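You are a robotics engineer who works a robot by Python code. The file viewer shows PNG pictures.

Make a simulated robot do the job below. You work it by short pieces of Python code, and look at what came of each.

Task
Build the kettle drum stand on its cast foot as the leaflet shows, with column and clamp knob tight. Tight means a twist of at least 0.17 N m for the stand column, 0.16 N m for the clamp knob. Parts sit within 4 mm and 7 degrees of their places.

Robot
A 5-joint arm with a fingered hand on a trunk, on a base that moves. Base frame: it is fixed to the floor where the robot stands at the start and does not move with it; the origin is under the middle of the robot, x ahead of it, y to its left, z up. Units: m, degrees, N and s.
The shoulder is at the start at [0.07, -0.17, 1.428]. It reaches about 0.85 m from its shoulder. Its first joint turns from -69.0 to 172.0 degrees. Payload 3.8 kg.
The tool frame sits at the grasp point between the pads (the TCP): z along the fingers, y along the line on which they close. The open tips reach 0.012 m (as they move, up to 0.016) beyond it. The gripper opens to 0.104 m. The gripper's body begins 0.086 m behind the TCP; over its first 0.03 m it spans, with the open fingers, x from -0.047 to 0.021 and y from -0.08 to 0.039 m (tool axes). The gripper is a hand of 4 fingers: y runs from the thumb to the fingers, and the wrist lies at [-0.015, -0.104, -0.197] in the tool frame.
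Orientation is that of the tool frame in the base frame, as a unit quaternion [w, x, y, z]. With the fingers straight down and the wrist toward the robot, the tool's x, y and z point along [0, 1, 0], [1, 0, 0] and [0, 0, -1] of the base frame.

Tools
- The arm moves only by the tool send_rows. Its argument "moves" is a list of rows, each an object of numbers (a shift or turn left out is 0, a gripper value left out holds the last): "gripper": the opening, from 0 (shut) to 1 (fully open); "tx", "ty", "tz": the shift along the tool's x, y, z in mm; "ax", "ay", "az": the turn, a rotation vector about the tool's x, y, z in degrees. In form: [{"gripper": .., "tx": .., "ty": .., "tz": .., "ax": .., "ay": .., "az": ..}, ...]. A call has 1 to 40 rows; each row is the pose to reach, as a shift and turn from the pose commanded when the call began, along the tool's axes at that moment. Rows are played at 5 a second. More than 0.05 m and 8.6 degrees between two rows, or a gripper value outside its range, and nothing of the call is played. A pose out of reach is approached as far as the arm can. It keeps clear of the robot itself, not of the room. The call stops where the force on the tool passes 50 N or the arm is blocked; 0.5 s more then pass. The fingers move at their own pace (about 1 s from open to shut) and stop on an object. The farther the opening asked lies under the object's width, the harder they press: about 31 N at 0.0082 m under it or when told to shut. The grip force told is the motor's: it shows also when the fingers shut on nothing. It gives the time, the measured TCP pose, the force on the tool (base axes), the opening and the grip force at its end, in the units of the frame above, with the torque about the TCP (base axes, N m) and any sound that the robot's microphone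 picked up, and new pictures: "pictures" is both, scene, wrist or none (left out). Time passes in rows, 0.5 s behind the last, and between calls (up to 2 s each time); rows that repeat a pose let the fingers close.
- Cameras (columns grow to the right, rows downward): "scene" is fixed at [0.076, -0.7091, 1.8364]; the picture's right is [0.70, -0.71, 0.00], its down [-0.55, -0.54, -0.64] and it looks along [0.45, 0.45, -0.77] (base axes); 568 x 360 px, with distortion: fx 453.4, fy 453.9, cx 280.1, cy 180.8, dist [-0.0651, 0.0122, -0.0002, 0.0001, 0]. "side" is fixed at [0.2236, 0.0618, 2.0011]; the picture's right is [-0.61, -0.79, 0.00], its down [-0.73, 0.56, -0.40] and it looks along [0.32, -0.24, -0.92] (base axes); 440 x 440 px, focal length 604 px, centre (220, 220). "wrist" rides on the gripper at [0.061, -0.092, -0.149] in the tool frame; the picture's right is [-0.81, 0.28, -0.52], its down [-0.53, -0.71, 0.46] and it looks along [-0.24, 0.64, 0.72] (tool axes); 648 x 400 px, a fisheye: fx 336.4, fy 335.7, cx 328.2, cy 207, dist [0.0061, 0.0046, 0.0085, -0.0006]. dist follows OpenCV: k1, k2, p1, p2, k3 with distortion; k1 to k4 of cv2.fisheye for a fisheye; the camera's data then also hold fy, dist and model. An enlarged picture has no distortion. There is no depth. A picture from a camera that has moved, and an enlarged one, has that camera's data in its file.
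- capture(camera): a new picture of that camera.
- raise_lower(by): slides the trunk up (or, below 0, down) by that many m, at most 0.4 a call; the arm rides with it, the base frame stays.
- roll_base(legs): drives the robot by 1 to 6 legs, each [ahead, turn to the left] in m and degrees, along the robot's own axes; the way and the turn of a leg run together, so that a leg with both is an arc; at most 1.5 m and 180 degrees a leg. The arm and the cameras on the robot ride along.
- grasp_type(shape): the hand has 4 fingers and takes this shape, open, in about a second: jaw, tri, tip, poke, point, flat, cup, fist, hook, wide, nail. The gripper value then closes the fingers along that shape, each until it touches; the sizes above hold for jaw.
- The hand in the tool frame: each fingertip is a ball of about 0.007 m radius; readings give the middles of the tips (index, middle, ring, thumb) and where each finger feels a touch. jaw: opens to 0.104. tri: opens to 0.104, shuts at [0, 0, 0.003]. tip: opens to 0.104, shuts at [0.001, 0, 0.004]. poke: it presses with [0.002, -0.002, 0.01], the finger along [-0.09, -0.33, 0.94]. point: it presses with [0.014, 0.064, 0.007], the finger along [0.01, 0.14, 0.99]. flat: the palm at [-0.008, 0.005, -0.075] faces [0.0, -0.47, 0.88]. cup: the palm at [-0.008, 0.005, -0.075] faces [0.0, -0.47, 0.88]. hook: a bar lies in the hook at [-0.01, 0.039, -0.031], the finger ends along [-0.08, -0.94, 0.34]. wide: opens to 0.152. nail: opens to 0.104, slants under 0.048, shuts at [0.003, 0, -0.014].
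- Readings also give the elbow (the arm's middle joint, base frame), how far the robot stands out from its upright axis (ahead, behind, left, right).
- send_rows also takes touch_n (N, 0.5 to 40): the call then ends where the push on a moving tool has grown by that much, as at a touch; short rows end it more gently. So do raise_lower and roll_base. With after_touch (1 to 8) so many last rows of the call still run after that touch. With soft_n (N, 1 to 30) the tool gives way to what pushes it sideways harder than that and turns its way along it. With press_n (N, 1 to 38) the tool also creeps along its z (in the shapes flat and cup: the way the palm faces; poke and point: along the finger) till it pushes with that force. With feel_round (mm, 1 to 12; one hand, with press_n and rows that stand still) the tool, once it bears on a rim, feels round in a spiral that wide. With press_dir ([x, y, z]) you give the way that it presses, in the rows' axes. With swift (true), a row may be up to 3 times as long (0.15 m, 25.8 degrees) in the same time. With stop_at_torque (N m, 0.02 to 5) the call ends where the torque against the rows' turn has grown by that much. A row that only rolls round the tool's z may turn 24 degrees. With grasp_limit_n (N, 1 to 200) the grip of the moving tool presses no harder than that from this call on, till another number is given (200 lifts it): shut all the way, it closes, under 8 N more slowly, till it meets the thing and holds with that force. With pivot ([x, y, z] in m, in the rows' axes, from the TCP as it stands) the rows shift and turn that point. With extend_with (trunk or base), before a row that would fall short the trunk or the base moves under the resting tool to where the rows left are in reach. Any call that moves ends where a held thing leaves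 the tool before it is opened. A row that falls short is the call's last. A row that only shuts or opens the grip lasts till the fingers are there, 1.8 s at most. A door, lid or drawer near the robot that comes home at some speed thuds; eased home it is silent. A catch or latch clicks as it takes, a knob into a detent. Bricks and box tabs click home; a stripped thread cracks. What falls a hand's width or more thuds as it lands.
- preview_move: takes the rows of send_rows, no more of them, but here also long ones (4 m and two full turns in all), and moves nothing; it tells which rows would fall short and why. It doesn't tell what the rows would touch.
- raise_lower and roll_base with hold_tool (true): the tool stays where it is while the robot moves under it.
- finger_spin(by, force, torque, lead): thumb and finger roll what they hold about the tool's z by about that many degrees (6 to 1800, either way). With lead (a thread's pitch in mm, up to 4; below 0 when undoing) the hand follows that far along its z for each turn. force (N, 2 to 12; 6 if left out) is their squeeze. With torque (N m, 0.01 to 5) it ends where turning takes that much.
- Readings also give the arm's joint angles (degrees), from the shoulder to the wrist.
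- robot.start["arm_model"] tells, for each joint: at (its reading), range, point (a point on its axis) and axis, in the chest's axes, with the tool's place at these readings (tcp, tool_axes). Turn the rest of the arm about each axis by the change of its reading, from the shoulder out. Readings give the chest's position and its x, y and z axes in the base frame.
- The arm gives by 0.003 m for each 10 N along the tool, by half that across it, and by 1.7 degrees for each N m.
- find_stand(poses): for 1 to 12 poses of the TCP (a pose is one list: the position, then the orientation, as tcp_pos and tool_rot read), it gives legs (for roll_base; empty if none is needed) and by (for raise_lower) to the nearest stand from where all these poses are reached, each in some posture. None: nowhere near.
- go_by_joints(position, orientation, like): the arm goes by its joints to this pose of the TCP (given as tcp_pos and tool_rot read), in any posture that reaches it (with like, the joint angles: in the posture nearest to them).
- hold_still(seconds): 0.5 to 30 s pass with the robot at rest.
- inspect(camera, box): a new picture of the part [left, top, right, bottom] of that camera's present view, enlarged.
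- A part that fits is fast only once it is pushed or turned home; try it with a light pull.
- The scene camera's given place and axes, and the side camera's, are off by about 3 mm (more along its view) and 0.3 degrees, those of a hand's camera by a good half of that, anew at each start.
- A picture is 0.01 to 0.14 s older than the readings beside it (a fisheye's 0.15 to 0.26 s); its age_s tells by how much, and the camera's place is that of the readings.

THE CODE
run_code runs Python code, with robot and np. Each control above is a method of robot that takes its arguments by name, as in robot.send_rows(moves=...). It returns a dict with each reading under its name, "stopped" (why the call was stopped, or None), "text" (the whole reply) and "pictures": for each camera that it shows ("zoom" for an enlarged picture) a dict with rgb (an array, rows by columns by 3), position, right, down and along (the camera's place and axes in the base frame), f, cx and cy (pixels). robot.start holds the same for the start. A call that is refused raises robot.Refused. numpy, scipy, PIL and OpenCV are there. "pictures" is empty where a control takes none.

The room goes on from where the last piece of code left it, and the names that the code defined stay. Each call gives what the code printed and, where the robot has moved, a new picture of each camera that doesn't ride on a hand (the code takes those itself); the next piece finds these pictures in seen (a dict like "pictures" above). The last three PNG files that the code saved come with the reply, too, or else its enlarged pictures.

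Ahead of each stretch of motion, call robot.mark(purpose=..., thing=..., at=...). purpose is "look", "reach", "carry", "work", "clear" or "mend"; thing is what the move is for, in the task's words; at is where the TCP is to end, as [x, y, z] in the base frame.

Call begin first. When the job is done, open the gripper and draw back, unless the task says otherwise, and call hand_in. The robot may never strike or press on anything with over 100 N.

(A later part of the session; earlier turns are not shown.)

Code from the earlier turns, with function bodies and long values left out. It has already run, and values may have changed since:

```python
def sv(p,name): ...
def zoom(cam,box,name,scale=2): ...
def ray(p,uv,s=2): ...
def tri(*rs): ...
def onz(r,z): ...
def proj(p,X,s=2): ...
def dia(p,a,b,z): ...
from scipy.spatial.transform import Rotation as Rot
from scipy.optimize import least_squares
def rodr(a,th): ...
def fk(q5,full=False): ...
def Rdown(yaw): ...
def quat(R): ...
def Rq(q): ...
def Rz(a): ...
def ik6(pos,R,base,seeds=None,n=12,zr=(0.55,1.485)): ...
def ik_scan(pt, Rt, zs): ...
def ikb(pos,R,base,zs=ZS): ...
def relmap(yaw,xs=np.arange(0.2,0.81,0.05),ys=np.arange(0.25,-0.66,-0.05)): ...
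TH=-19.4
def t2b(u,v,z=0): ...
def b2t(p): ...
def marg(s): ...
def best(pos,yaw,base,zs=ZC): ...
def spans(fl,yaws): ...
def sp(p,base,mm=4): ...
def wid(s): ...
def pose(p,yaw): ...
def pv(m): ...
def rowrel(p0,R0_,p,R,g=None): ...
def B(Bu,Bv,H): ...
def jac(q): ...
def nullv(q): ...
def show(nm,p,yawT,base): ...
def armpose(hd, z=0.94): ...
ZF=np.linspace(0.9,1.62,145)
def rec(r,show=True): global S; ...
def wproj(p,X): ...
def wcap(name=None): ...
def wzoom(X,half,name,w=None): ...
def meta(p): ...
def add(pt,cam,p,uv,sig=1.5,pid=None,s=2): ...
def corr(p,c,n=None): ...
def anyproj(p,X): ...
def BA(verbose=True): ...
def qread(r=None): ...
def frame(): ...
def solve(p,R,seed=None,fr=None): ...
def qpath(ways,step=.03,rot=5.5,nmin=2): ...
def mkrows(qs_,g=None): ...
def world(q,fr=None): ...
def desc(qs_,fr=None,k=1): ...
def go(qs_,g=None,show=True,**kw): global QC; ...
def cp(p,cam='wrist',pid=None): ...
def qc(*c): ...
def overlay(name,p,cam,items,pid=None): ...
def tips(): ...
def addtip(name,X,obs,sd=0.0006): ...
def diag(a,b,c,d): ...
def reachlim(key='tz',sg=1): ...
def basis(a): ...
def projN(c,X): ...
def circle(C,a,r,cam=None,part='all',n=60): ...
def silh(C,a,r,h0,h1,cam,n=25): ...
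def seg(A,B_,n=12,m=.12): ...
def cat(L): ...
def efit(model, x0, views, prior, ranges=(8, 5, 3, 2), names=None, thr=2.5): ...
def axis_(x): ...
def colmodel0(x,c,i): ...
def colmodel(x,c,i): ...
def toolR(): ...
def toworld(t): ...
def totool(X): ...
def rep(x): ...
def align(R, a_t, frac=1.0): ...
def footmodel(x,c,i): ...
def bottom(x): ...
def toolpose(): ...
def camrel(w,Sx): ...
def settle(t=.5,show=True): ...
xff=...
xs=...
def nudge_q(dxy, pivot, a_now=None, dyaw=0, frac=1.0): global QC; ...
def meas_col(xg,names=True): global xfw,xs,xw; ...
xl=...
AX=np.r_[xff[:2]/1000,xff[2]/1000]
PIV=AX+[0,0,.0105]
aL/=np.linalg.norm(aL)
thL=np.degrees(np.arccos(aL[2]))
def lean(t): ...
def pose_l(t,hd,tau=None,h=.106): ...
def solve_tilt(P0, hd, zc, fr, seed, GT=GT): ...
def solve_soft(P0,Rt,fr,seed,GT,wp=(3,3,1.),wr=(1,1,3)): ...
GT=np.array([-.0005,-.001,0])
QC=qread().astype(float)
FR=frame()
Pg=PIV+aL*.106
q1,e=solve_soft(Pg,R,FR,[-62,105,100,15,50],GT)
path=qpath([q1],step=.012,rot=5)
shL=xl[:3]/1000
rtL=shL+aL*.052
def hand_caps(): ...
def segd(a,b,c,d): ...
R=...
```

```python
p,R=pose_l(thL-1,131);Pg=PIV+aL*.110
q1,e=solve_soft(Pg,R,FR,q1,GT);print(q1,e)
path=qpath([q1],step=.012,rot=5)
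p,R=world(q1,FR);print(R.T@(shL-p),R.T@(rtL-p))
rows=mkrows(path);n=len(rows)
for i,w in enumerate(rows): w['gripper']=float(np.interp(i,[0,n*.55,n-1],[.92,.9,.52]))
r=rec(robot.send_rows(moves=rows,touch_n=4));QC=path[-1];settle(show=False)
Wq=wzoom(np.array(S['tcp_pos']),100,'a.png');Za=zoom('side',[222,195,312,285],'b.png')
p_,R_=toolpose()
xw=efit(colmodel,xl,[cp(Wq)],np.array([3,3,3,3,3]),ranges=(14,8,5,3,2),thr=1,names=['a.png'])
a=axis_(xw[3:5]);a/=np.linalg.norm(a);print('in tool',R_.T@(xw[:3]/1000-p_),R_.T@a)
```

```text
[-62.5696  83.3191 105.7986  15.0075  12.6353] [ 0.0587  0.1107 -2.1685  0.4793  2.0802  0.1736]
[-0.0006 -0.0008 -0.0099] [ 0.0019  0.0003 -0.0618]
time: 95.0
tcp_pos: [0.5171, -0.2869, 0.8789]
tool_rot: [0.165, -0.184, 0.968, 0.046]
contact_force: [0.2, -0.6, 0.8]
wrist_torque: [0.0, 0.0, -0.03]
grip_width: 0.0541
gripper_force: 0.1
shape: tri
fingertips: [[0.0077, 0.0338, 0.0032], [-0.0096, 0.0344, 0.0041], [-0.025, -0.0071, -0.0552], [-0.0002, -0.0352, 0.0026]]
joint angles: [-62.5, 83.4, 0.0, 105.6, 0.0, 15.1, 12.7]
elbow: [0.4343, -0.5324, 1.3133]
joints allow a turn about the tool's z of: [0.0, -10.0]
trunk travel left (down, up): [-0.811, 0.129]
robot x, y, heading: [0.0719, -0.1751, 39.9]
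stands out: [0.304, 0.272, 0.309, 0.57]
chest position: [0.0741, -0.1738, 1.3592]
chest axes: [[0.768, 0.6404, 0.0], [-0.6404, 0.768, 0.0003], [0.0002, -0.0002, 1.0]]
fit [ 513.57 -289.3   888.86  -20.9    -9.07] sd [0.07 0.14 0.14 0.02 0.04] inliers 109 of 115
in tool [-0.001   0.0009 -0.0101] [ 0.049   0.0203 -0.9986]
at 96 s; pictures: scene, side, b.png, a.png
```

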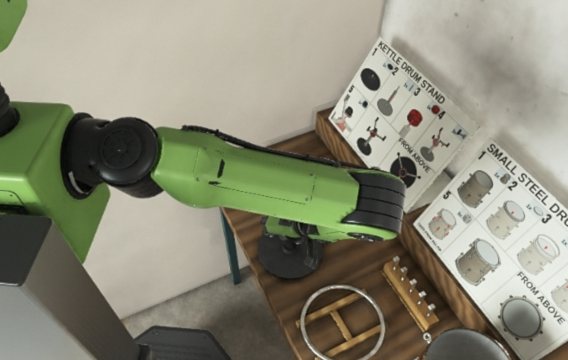

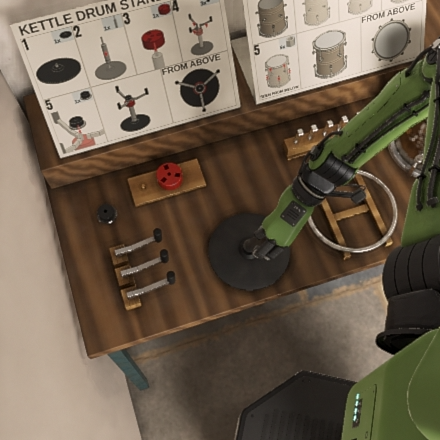

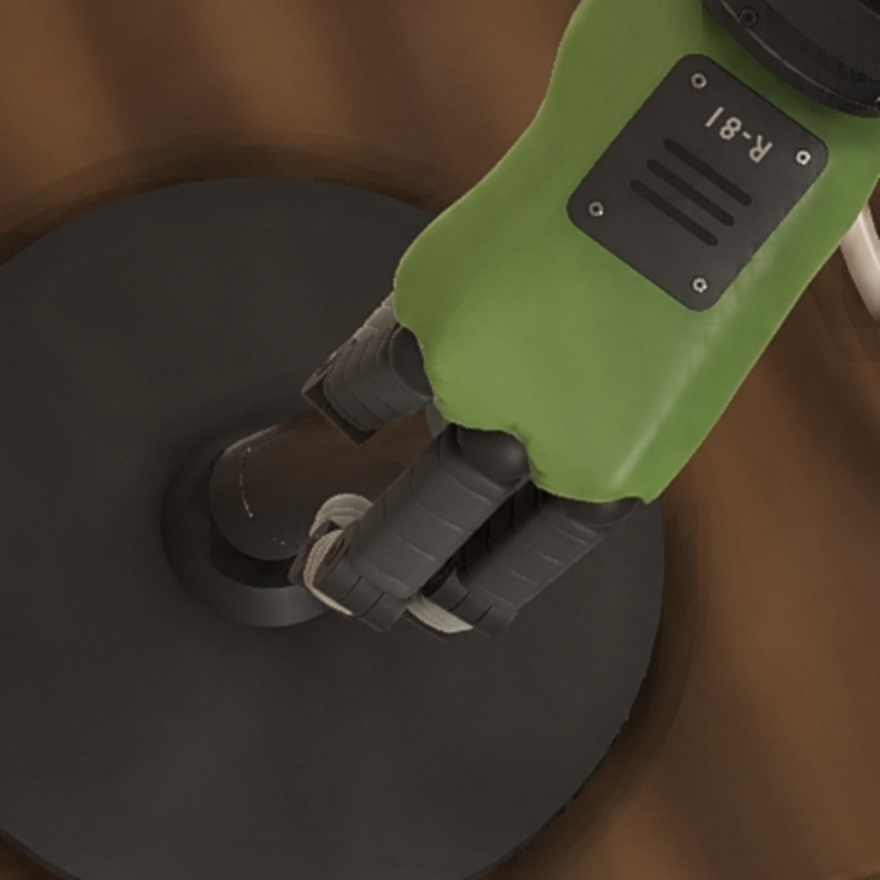

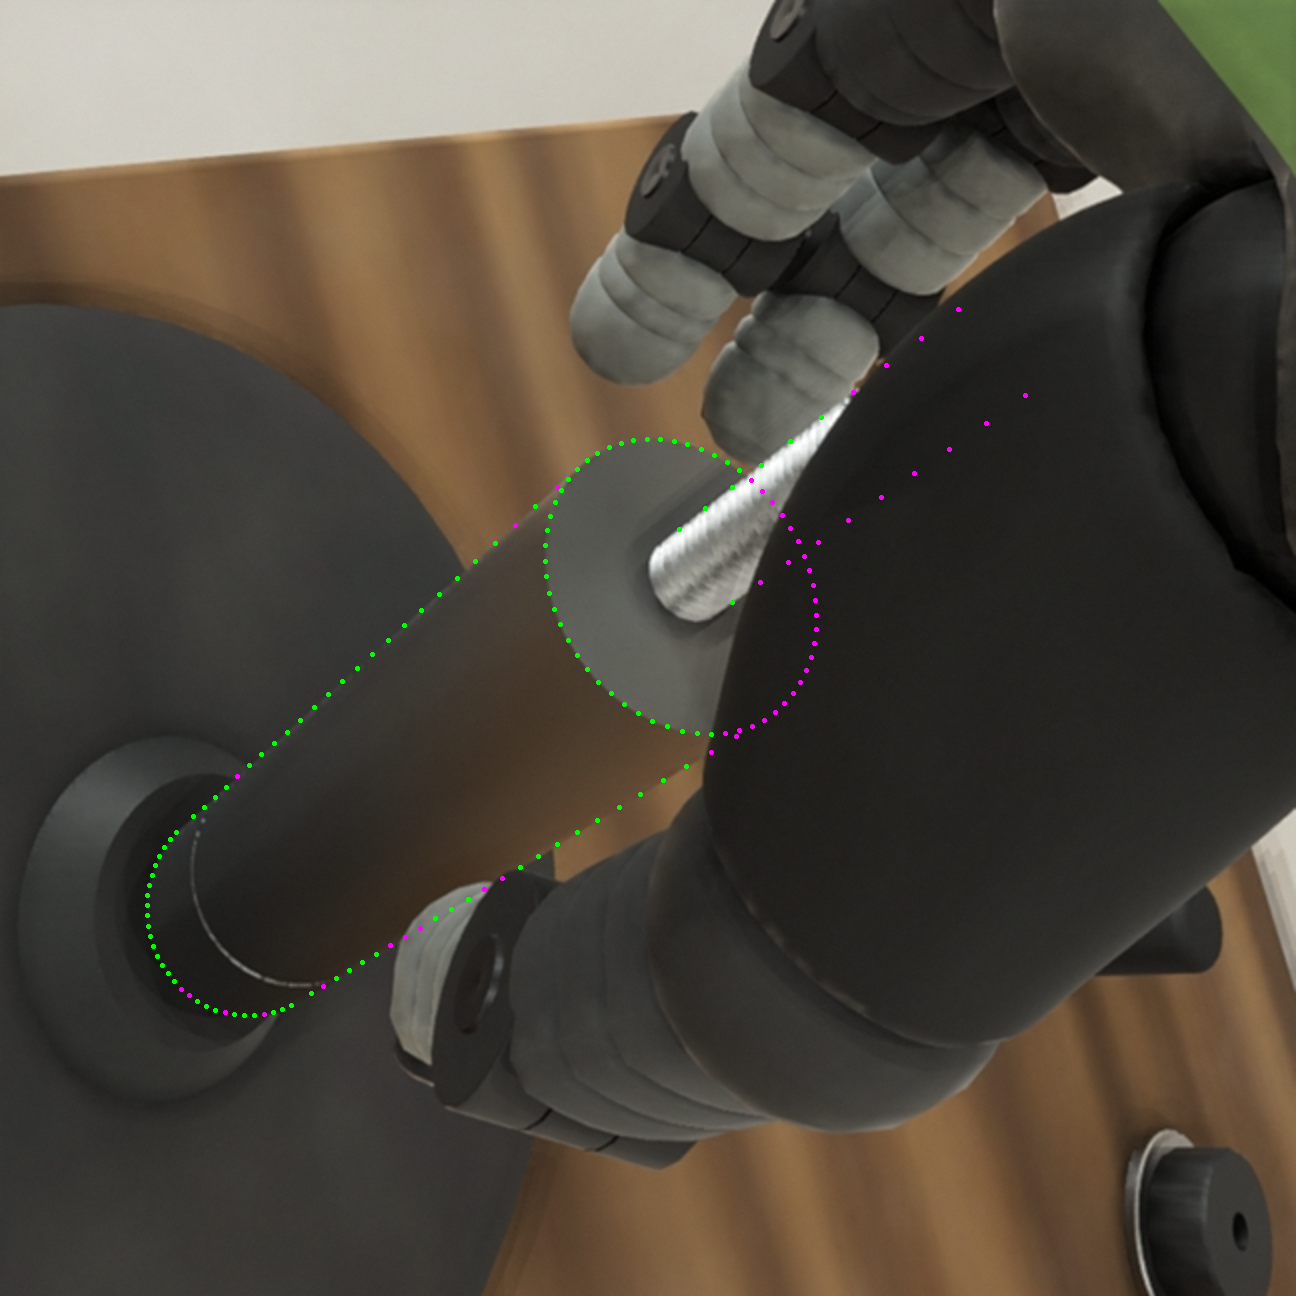

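```python
r=rec(robot.send_rows(moves=[{'gripper':0.0}],grasp_limit_n=15));settle(show=False)
def inhand(xg,name='a.png'):
    global xw
    Wq=wzoom(np.array(S['tcp_pos'])-[0,0,.02],100,name);p_,R_=toolpose()
    xw=efit(colmodel,xg,[cp(Wq)],np.array([3,3,3,3,3]),ranges=(12,8,5,3,2),thr=1,names=[name])
    a=axis_(xw[3:5]);a/=np.linalg.norm(a);s_=R_.T@(xw[:3]/1000-p_);a_=R_.T@a;print('in tool',s_,a_);return s_,a_
s_t,a_t=inhand(xw)
```

```text
time: 97.2
tcp_pos: [0.517, -0.2871, 0.8789]
tool_rot: [0.165, -0.184, 0.968, 0.046]
contact_force: [0.1, -0.7, -0.1]
mean force: [-0.07, 0.18, 0.0]
wrist_torque: [0.03, 0.02, -0.03]
grip_width: 0.0175
gripper_force: 10.4
shape: tri
fingertips: [[0.0083, 0.0144, 0.005], [-0.0088, 0.0142, 0.0038], [-0.0255, -0.0073, -0.0554], [-0.0001, -0.0208, 0.0028]]
touch: [[0.0069, 0.0102, 0.0049], [-0.0055, 0.0098, 0.004], -, [0.0013, -0.0165, 0.0033]]
joint angles: [-62.5, 83.4, 0.0, 105.6, 0.0, 15.1, 12.7]
elbow: [0.4343, -0.5324, 1.3133]
joints allow a turn about the tool's z of: [0.0, -10.0]
trunk travel left (down, up): [-0.811, 0.129]
robot x, y, heading: [0.0719, -0.1751, 39.9]
stands out: [0.304, 0.272, 0.309, 0.57]
chest position: [0.074, -0.1738, 1.3592]
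chest axes: [[0.768, 0.6404, 0.0], [-0.6404, 0.768, 0.0003], [0.0001, -0.0002, 1.0]]
fit [ 512.67 -291.52  888.41  -21.34  -10.26] sd [0.07 0.16 0.15 0.02 0.04] inliers 105 of 114
in tool [ 0.0006 -0.0008 -0.0103] [ 0.0629  0.0051 -0.998 ]
at 98 s; pictures: scene, side, a.png
```

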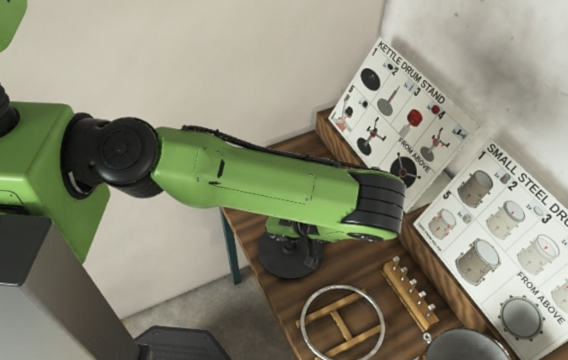

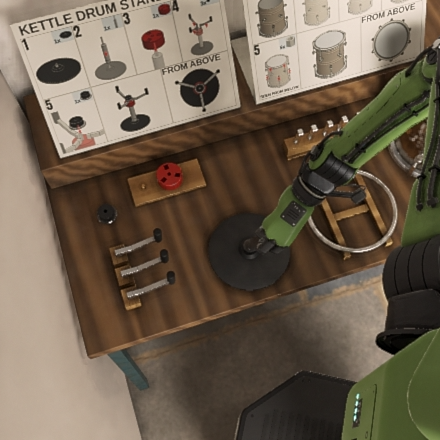

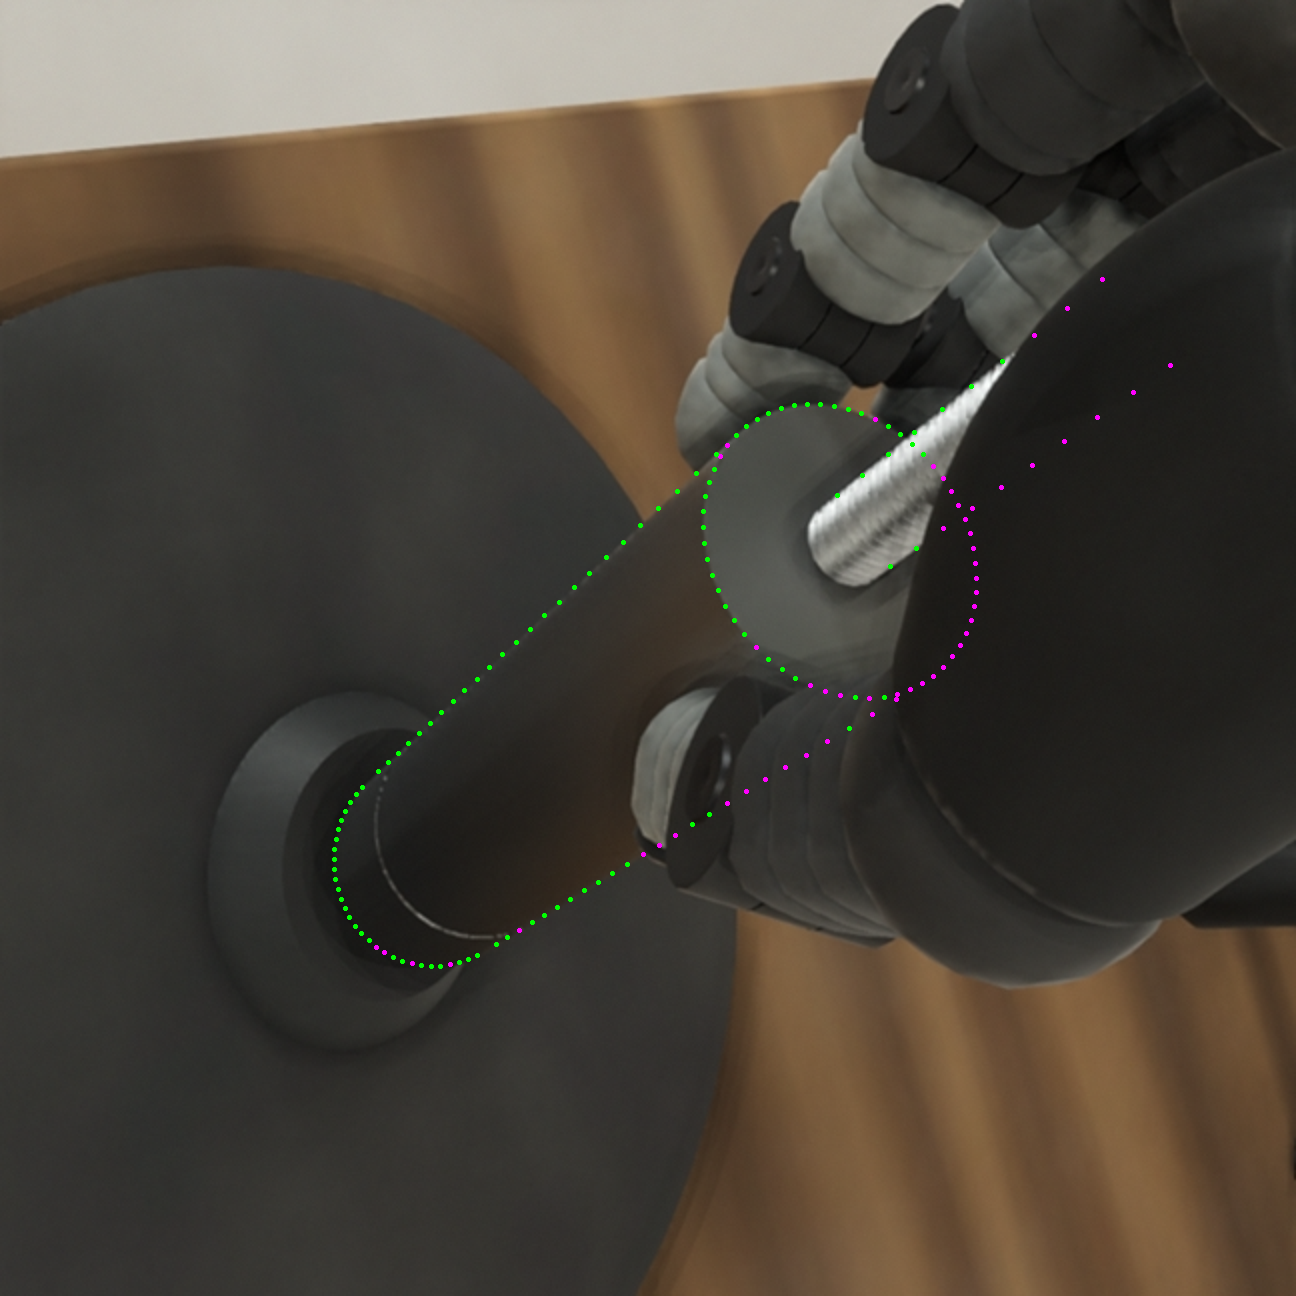

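```python
QC=qread().astype(float);FR=frame()
p0,R0_=world(QC,FR);GT=np.array([0,-.001,0]);g0=p0+R0_@GT
a0=(g0-PIV);h0=np.linalg.norm(a0);a0/=h0;t0=np.degrees(np.arccos(a0[2]));wv=np.cross([0,0,1.],a0);wv/=np.linalg.norm(wv);print(h0,t0)
Rrel=Rot.from_matrix(R0_@(lean(t0)@Rdown(TH+131)).T).as_rotvec();print(np.degrees(Rrel))
path=[];q=QC
for s in np.linspace(0,1,15)[1:]:
    s=0.5*s+0.5*(3*s*s-2*s**3);t=t0*(1-s);hd=131-47*s**1.3
    Rt=Rot.from_rotvec(Rrel*(1-s)).as_matrix()@lean(t)@Rdown(TH+hd)
    q,e=solve_soft(PIV+lean(t)@[0,0,h0+.0012*s],Rt,FR,q,GT,wp=(3,3,2),wr=(1.5,1.5,.35));path.append(q);print(round(t,1),np.round(q).astype(int),np.round(e,1))
print(pv(mkrows(path)))
```

```text
0.10643382629255067 23.346968528024444
[-0.3039  3.7528  0.2029]
22.3 [-62  84 106  15  14] [-0.  -0.   0.  -0.  -0.  -0.3]
21.0 [-62  84 105  15  17] [-0.  -0.   0.  -0.  -0.  -0.4]
19.5 [-62  84 105  15  20] [-0.  -0.   0.  -0.  -0.  -0.4]
17.7 [-61  84 105  14  23] [-0.  -0.   0.  -0.  -0.  -0.4]
15.8 [-61  85 105  14  27] [-0.  -0.   0.  -0.  -0.  -0.2]
13.7 [-60  84 105  13  31] [-0. -0.  0. -0. -0. -0.]
11.7 [-59  84 105  12  36] [ 0.   0.  -0.   0.   0.   0.2]
9.6 [-59  84 105  10  41] [ 0.   0.  -0.  -0.   0.   0.4]
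7.6 [-58  84 106   8  45] [ 0.   0.  -0.  -0.   0.   0.4]
5.6 [-58  84 107   5  50] [ 0.   0.  -0.  -0.   0.   0.2]
3.9 [-57  84 108   2  55] [-0.  -0.   0.   0.  -0.1 -0.5]
2.3 [-57  83 109  -2  59] [-0.  -0.   0.1  0.1 -0.2 -1.6]
1.0 [-56  83 110  -5  62] [-0.  -0.1  0.2  0.4 -0.4 -2.9]
0.0 [-56  82 110  -8  65] [-0.1 -0.1  0.4  0.8 -0.7 -3.9]
every row is in reach
at 98 s; pictures: scene, side
```

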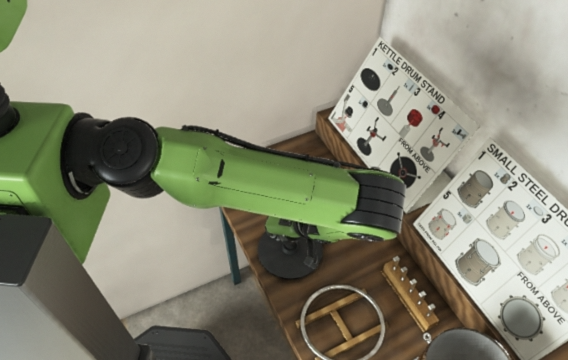

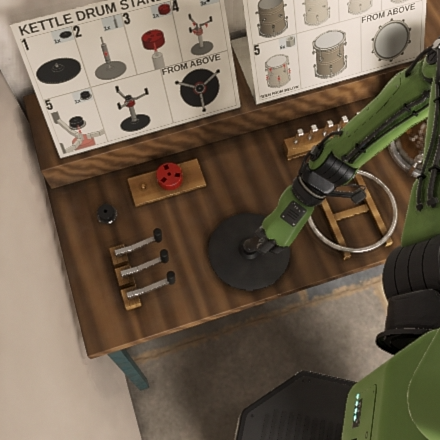

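```python
robot.mark(purpose='mend',thing='stand column',at=[float(x) for x in world(path[-1],FR)[0]])
r=go(path,show=False,touch_n=12);print(r['stopped']);settle()
meas_col(np.r_[xff[:2],S['tcp_pos'][2]*1000+10,0,0])
```

```text
!! joints differ [-0.1495  0.3888 -0.4085  0.7148  0.4021] None
None
time: 101.4
tcp_pos: [0.5574, -0.273, 0.8901]
tool_rot: [0.001, 0.25, 0.968, 0.008]
contact_force: [-1.2, 0.8, -1.5]
mean force: [-0.4, 0.28, -2.03]
wrist_torque: [0.01, 0.02, -0.01]
grip_width: 0.0152
gripper_force: 14.7
shape: tri
fingertips: [[0.009, 0.0141, 0.0046], [-0.0086, 0.0137, 0.0041], [-0.0251, -0.0035, -0.0659], [0.0001, -0.0198, 0.0033]]
touch: [[0.007, 0.0099, 0.0047], [-0.0069, 0.0099, 0.0035], -, [0.0007, -0.0151, 0.0033]]
joint angles: [-55.7, 82.5, 0.0, 110.0, 0.0, -7.0, 65.3]
elbow: [0.4381, -0.532, 1.3098]
trunk travel left (down, up): [-0.811, 0.129]
robot x, y, heading: [0.0719, -0.1751, 39.9]
stands out: [0.364, 0.272, 0.309, 0.573]
chest position: [0.0742, -0.1738, 1.3597]
chest axes: [[0.768, 0.6404, -0.0001], [-0.6404, 0.768, 0.0004], [0.0003, -0.0002, 1.0]]
fit [ 557.03 -271.6   770.49] sd [0.05 0.04 0.11] inliers 85 of 97
fit [ 556.54 -273.49  901.3    -0.06   -0.68] sd [0.04 0.04 0.09 0.03 0.03] inliers 184 of 208
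fit [ 557.37 -272.99  900.58   -0.12   -0.58] sd [0.15 0.11 0.24 0.04 0.04] inliers 90 of 100
bottom over boss: wrist [ 0.5791 -0.1651 10.3948] fixed [ 0.4185 -0.3821 10.9599]
at 101 s; pictures: scene, side, b.png, c.png, a.png
```

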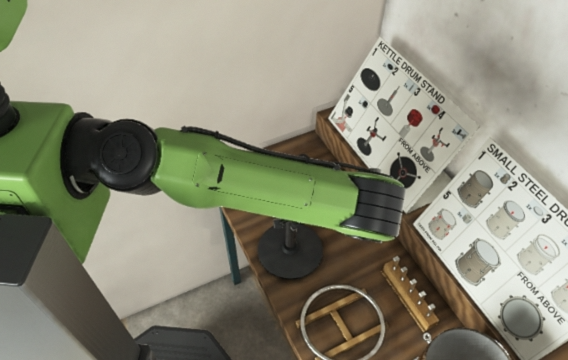

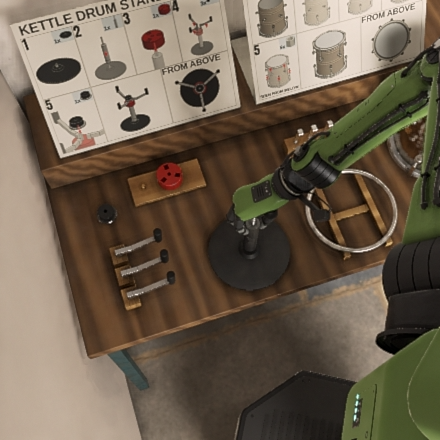

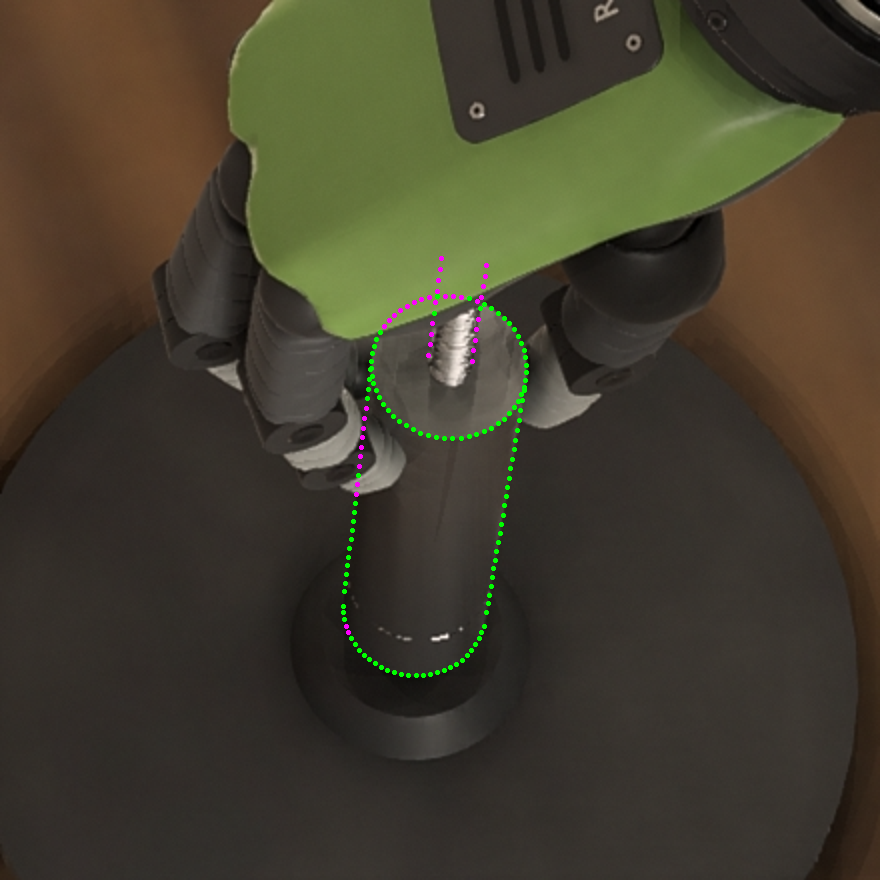

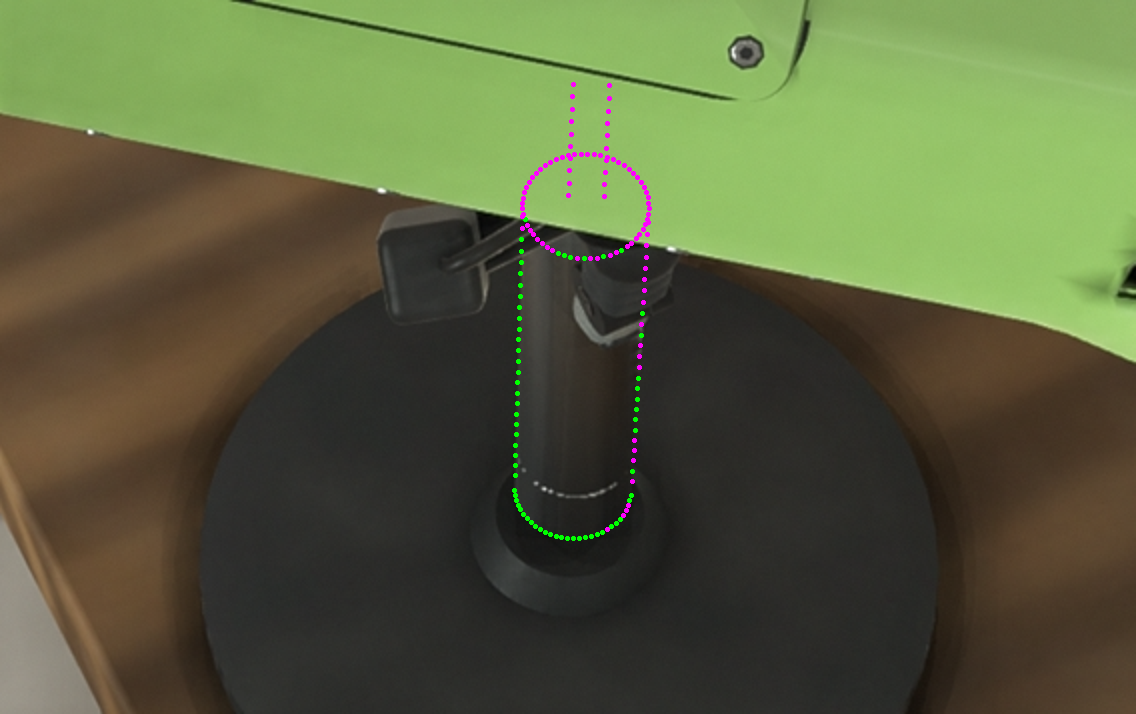

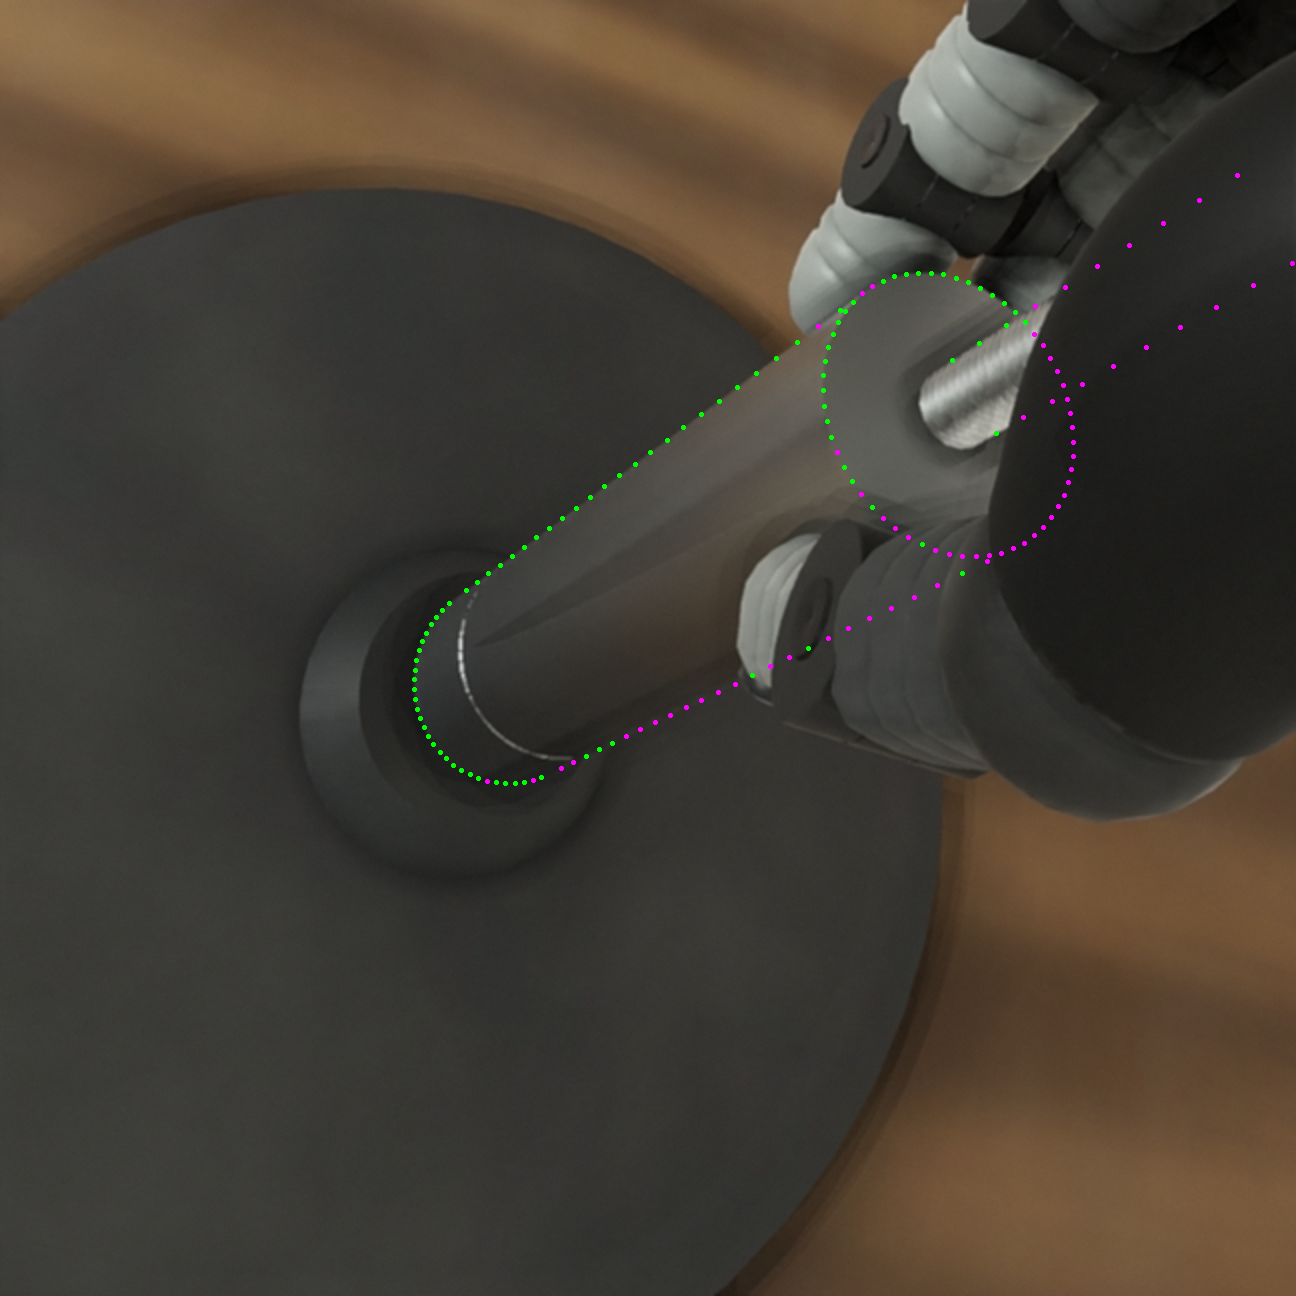

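```python
q,dh=nudge_q([-.0002,.0016],xs[:3]/1000);print(dh)
r=go([q],show=False)
r=rec(robot.raise_lower(by=float(-0.0048-dh)),False);print(r['contact_force']);settle()
meas_col(np.r_[xff[:2],xs[2]-3.3,0,0])
```

```text
0.0010156584620115937
[-0.6, -1.8, 3.0]
time: 103.2
tcp_pos: [0.5568, -0.2688, 0.8855]
tool_rot: [0.002, 0.25, 0.968, 0.008]
contact_force: [-0.4, -0.9, 2.5]
mean force: [0.07, -1.18, 2.12]
wrist_torque: [-0.02, 0.05, -0.04]
grip_width: 0.0152
gripper_force: 14.2
shape: tri
fingertips: [[0.009, 0.0141, 0.0046], [-0.0086, 0.0137, 0.0041], [-0.0251, -0.0035, -0.0659], [0.0001, -0.0198, 0.0033]]
touch: [[0.0062, 0.0098, 0.0048], [-0.0072, 0.0095, 0.0038], -, [0.0014, -0.0155, 0.0038]]
joint angles: [-55.7, 82.7, 0.0, 110.3, 0.0, -7.4, 65.5]
elbow: [0.4362, -0.5258, 1.3056]
trunk travel left (down, up): [-0.805, 0.135]
robot x, y, heading: [0.0719, -0.1751, 39.9]
stands out: [0.364, 0.272, 0.309, 0.573]
chest position: [0.0731, -0.174, 1.3546]
chest axes: [[0.7681, 0.6404, 0.0003], [-0.6404, 0.7681, 0.0002], [-0.0001, -0.0004, 1.0]]
fit [ 556.11 -270.26  770.86] sd [0.04 0.04 0.11] inliers 91 of 103
fit [ 556.1  -271.46  897.13   -0.04    0.11] sd [0.04 0.04 0.1  0.03 0.03] inliers 183 of 198
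fit [ 556.11 -269.98  896.89    0.      0.08] sd [0.12 0.08 0.2  0.04 0.03] inliers 98 of 109
bottom over boss: wrist [-0.0039  0.1271  6.3245] fixed [-0.0717 -0.0006  6.7777]
at 103 s; pictures: scene, side, b.png, c.png, a.png
```

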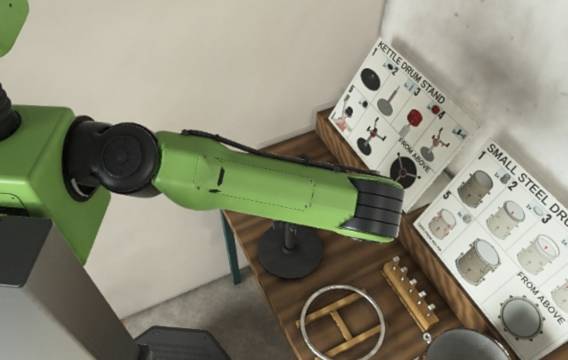

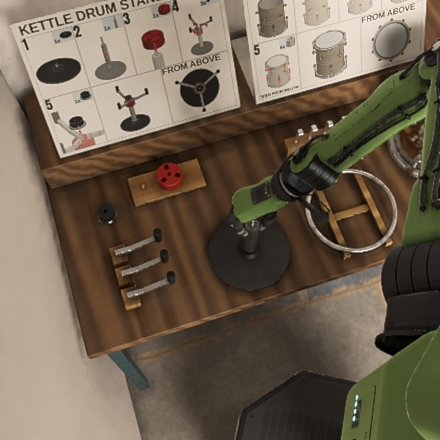

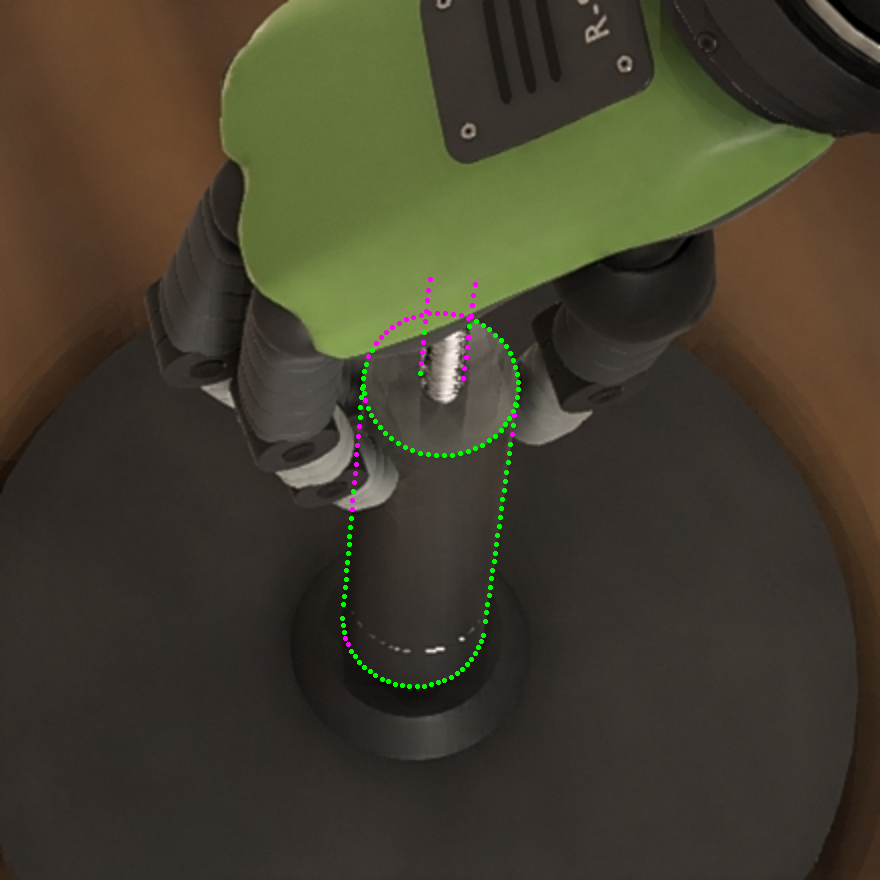

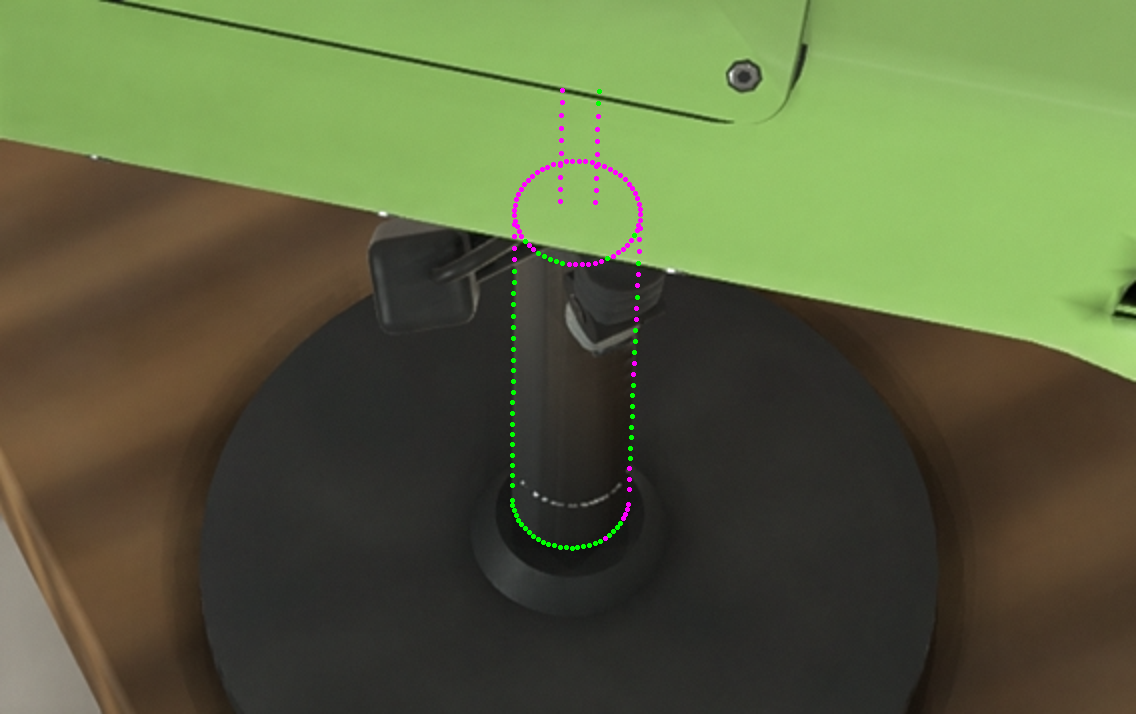

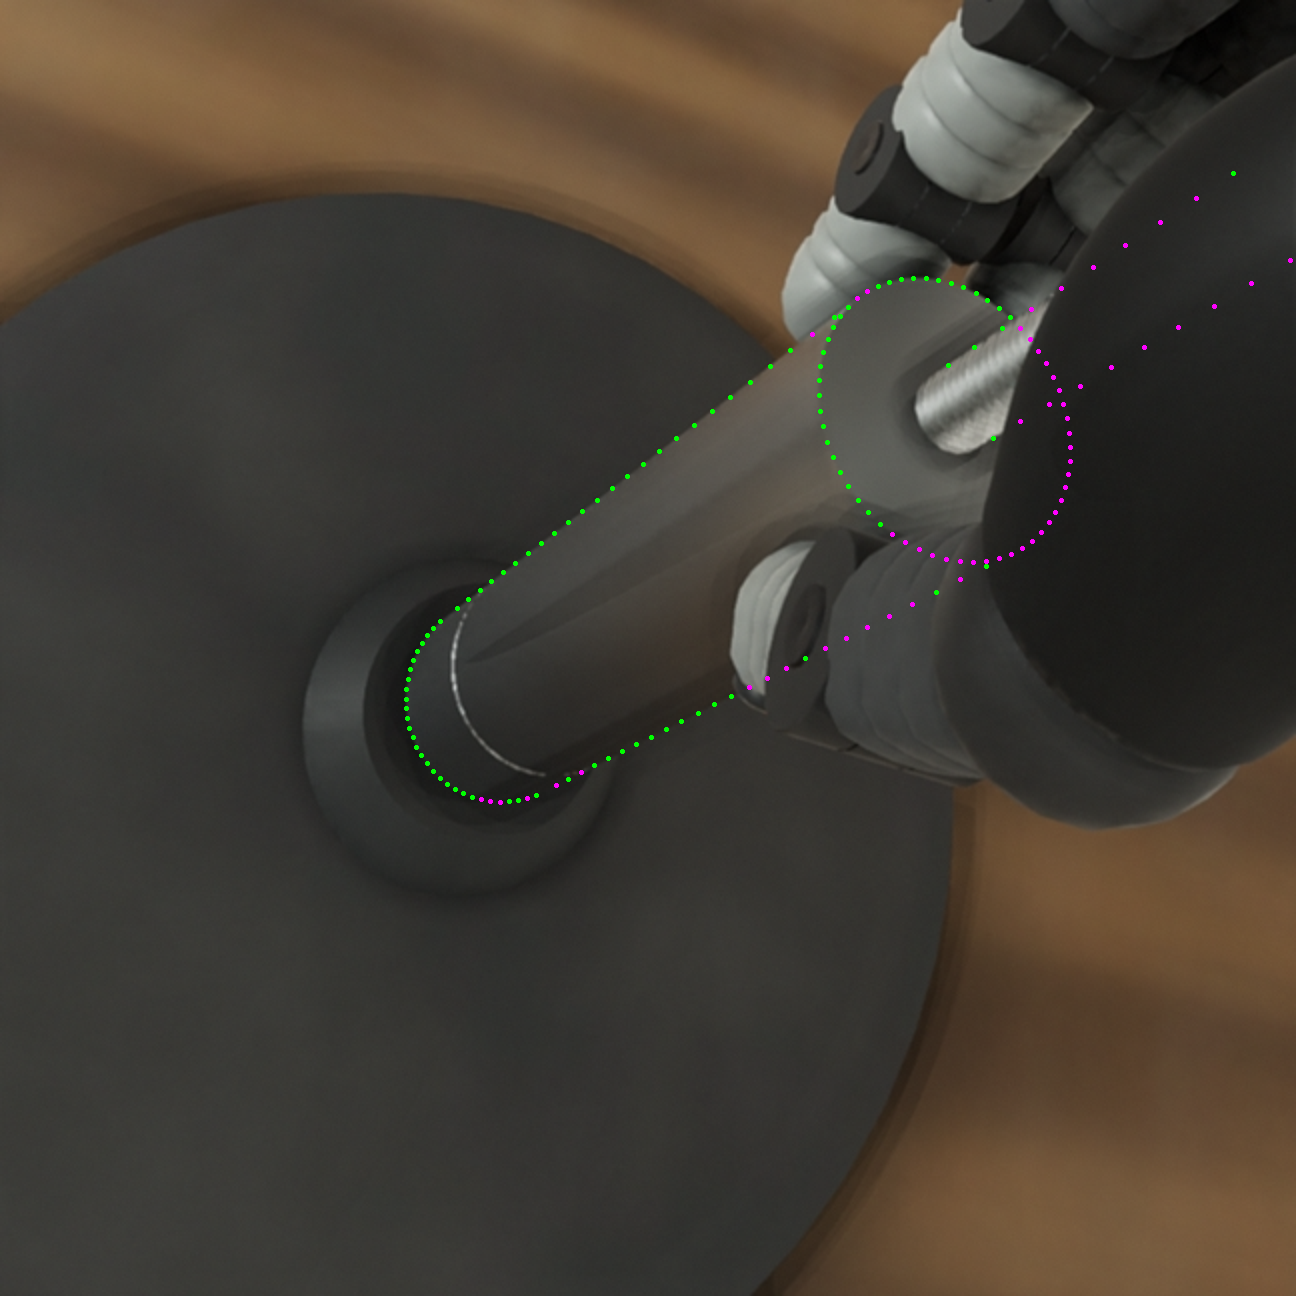

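```python
s_t,a_t=inhand(xw)
GC=s_t+a_t*((.004-s_t[2])/a_t[2]);print('axis point at the tips',GC)
def heading(R): return np.degrees(np.arctan2(R[1,1],R[0,1]))-TH
def stroke_path(h0,h1,P0,G,fr,q,drop=0.,step=7.,wp=(3,3,2),wr=(1,1,3),ease=True,show=False):
    n=int(np.ceil(abs(h1-h0)/step*(1.12 if ease else 1)));out=[];E=[]
    for s in np.arange(1,n+1)/n:
        if ease: s=0.75*s+0.25*(3*s*s-2*s**3)
        q,e=solve_soft(P0-[0,0,drop*s],Rdown(TH+h0+(h1-h0)*s),fr,q,G,wp=wp,wr=wr);out.append(q);E.append(e)
        if show: print(round(h0+(h1-h0)*s),np.round(q).astype(int),np.round(e,1))
    return out,np.array(E)
QC=qread().astype(float);FR=frame();p,R=world(QC,FR);P0=p+R@GC;h0=heading(R);print(P0,h0)
path,E=stroke_path(h0,-25,P0,GC,FR,QC,drop=.001,show=True)
robot.mark(purpose='work',thing='stand column',at=[.556,-.271,.885])
r=go(path,show=False,stop_at_torque=0.25);print(r['stopped'],r['contact_force'],r['wrist_torque'],r.get('sound'));settle()
meas_col(xs)
```

```text
fit [ 556.15 -269.9   896.73    0.02    0.1 ] sd [0.12 0.08 0.19 0.03 0.03] inliers 96 of 106
in tool [-0.0008 -0.001  -0.0105] [ 0.0006  0.0177 -0.9998]
axis point at the tips [-0.0008 -0.0012  0.004 ]
[ 0.5569 -0.2702  0.8815] 80.40072272233994
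75 [-55  82 112 -12  69] [-0.  -0.   0.   0.2 -0.1 -0. ]
70 [-55  80 114 -17  71] [-0.  -0.   0.   0.1 -0.   0. ]
64 [-53  78 115 -22  74] [-0.  -0.   0.   0.3 -0.2  0. ]
58 [-52  75 117 -28  76] [-0.  -0.   0.1  0.7 -0.5  0. ]
52 [-50  71 119 -33  77] [-0.  -0.   0.1  1.1 -1.   0. ]
45 [-48  67 120 -40  78] [-0.  -0.   0.1  1.3 -1.6  0. ]
38 [-45  62 122 -46  78] [-0.  -0.   0.   1.1 -2.1  0. ]
31 [-42  57 123 -54  78] [-0.  -0.  -0.   0.6 -2.4 -0. ]
24 [-39  52 124 -61  78] [-0.  -0.  -0.   0.1 -2.1 -0. ]
17 [-36  49 124 -68  78] [-0.   0.  -0.  -0.2 -1.4 -0. ]
10 [-33  45 124 -74  80] [-0.   0.  -0.  -0.2 -0.5 -0. ]
4 [-30  43 124 -80  82] [ 0.  -0.   0.   0.2  0.4  0. ]
-3 [-27  41 124 -85  85] [ 0.  -0.   0.   0.7  1.1  0. ]
-9 [-25  39 123 -90  88] [ 0.  -0.   0.   1.3  1.7  0. ]
-15 [-23  38 122 -94  91] [ 0.  -0.   0.   1.9  2.1  0. ]
-20 [-21  36 121 -98  94] [ 0.  -0.   0.1  2.4  2.3  0. ]
-25 [ -19   35  121 -101   96] [ 0.  -0.   0.1  2.9  2.4  0. ]
!! joints differ [-0.2591  0.1288  0.0097  0.2433  0.6259] None
None [-1.9, 0.4, 0.9] [-0.06, -0.07, 0.02] None
time: 107.6
tcp_pos: [0.5582, -0.2738, 0.8857]
tool_rot: [-0.03, 0.922, 0.385, -0.009]
contact_force: [-3.2, -0.4, 1.6]
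mean force: [-3.02, 0.16, 1.39]
wrist_torque: [-0.1, -0.09, -0.01]
grip_width: 0.0143
gripper_force: 14.9
shape: tri
fingertips: [[0.0087, 0.0129, 0.0043], [-0.0081, 0.0128, 0.0038], [-0.0251, -0.0035, -0.0659], [0.0, -0.0211, 0.0033]]
touch: [[0.0063, 0.0095, 0.005], [-0.0064, 0.0096, 0.0064], -, [0.0004, -0.017, 0.0041]]
joint angles: [-19.3, 35.4, 0.0, 120.5, 0.0, -101.1, 96.6]
elbow: [0.3144, -0.4486, 1.0793]
trunk travel left (down, up): [-0.805, 0.135]
robot x, y, heading: [0.0719, -0.1751, 39.9]
stands out: [0.376, 0.272, 0.309, 0.444]
chest position: [0.0738, -0.1738, 1.354]
chest axes: [[0.768, 0.6404, 0.0005], [-0.6404, 0.768, -0.0002], [-0.0005, -0.0002, 1.0]]
fit [ 556.91 -272.35  770.5 ] sd [0.02 0.05 0.12] inliers 96 of 106
fit [ 556.93 -271.17  895.48    0.19   -0.1 ] sd [0.06 0.06 0.12 0.05 0.04] inliers 112 of 141
fit [ 557.31 -272.42  895.81    0.21    0.07] sd [0.05 0.14 0.24 0.03 0.04] inliers 93 of 103
bottom over boss: wrist [-0.0337 -0.2313  5.6099] fixed [0.2799 0.7371 5.1295]
at 108 s; pictures: scene, side, b.png, c.png, a.png
```

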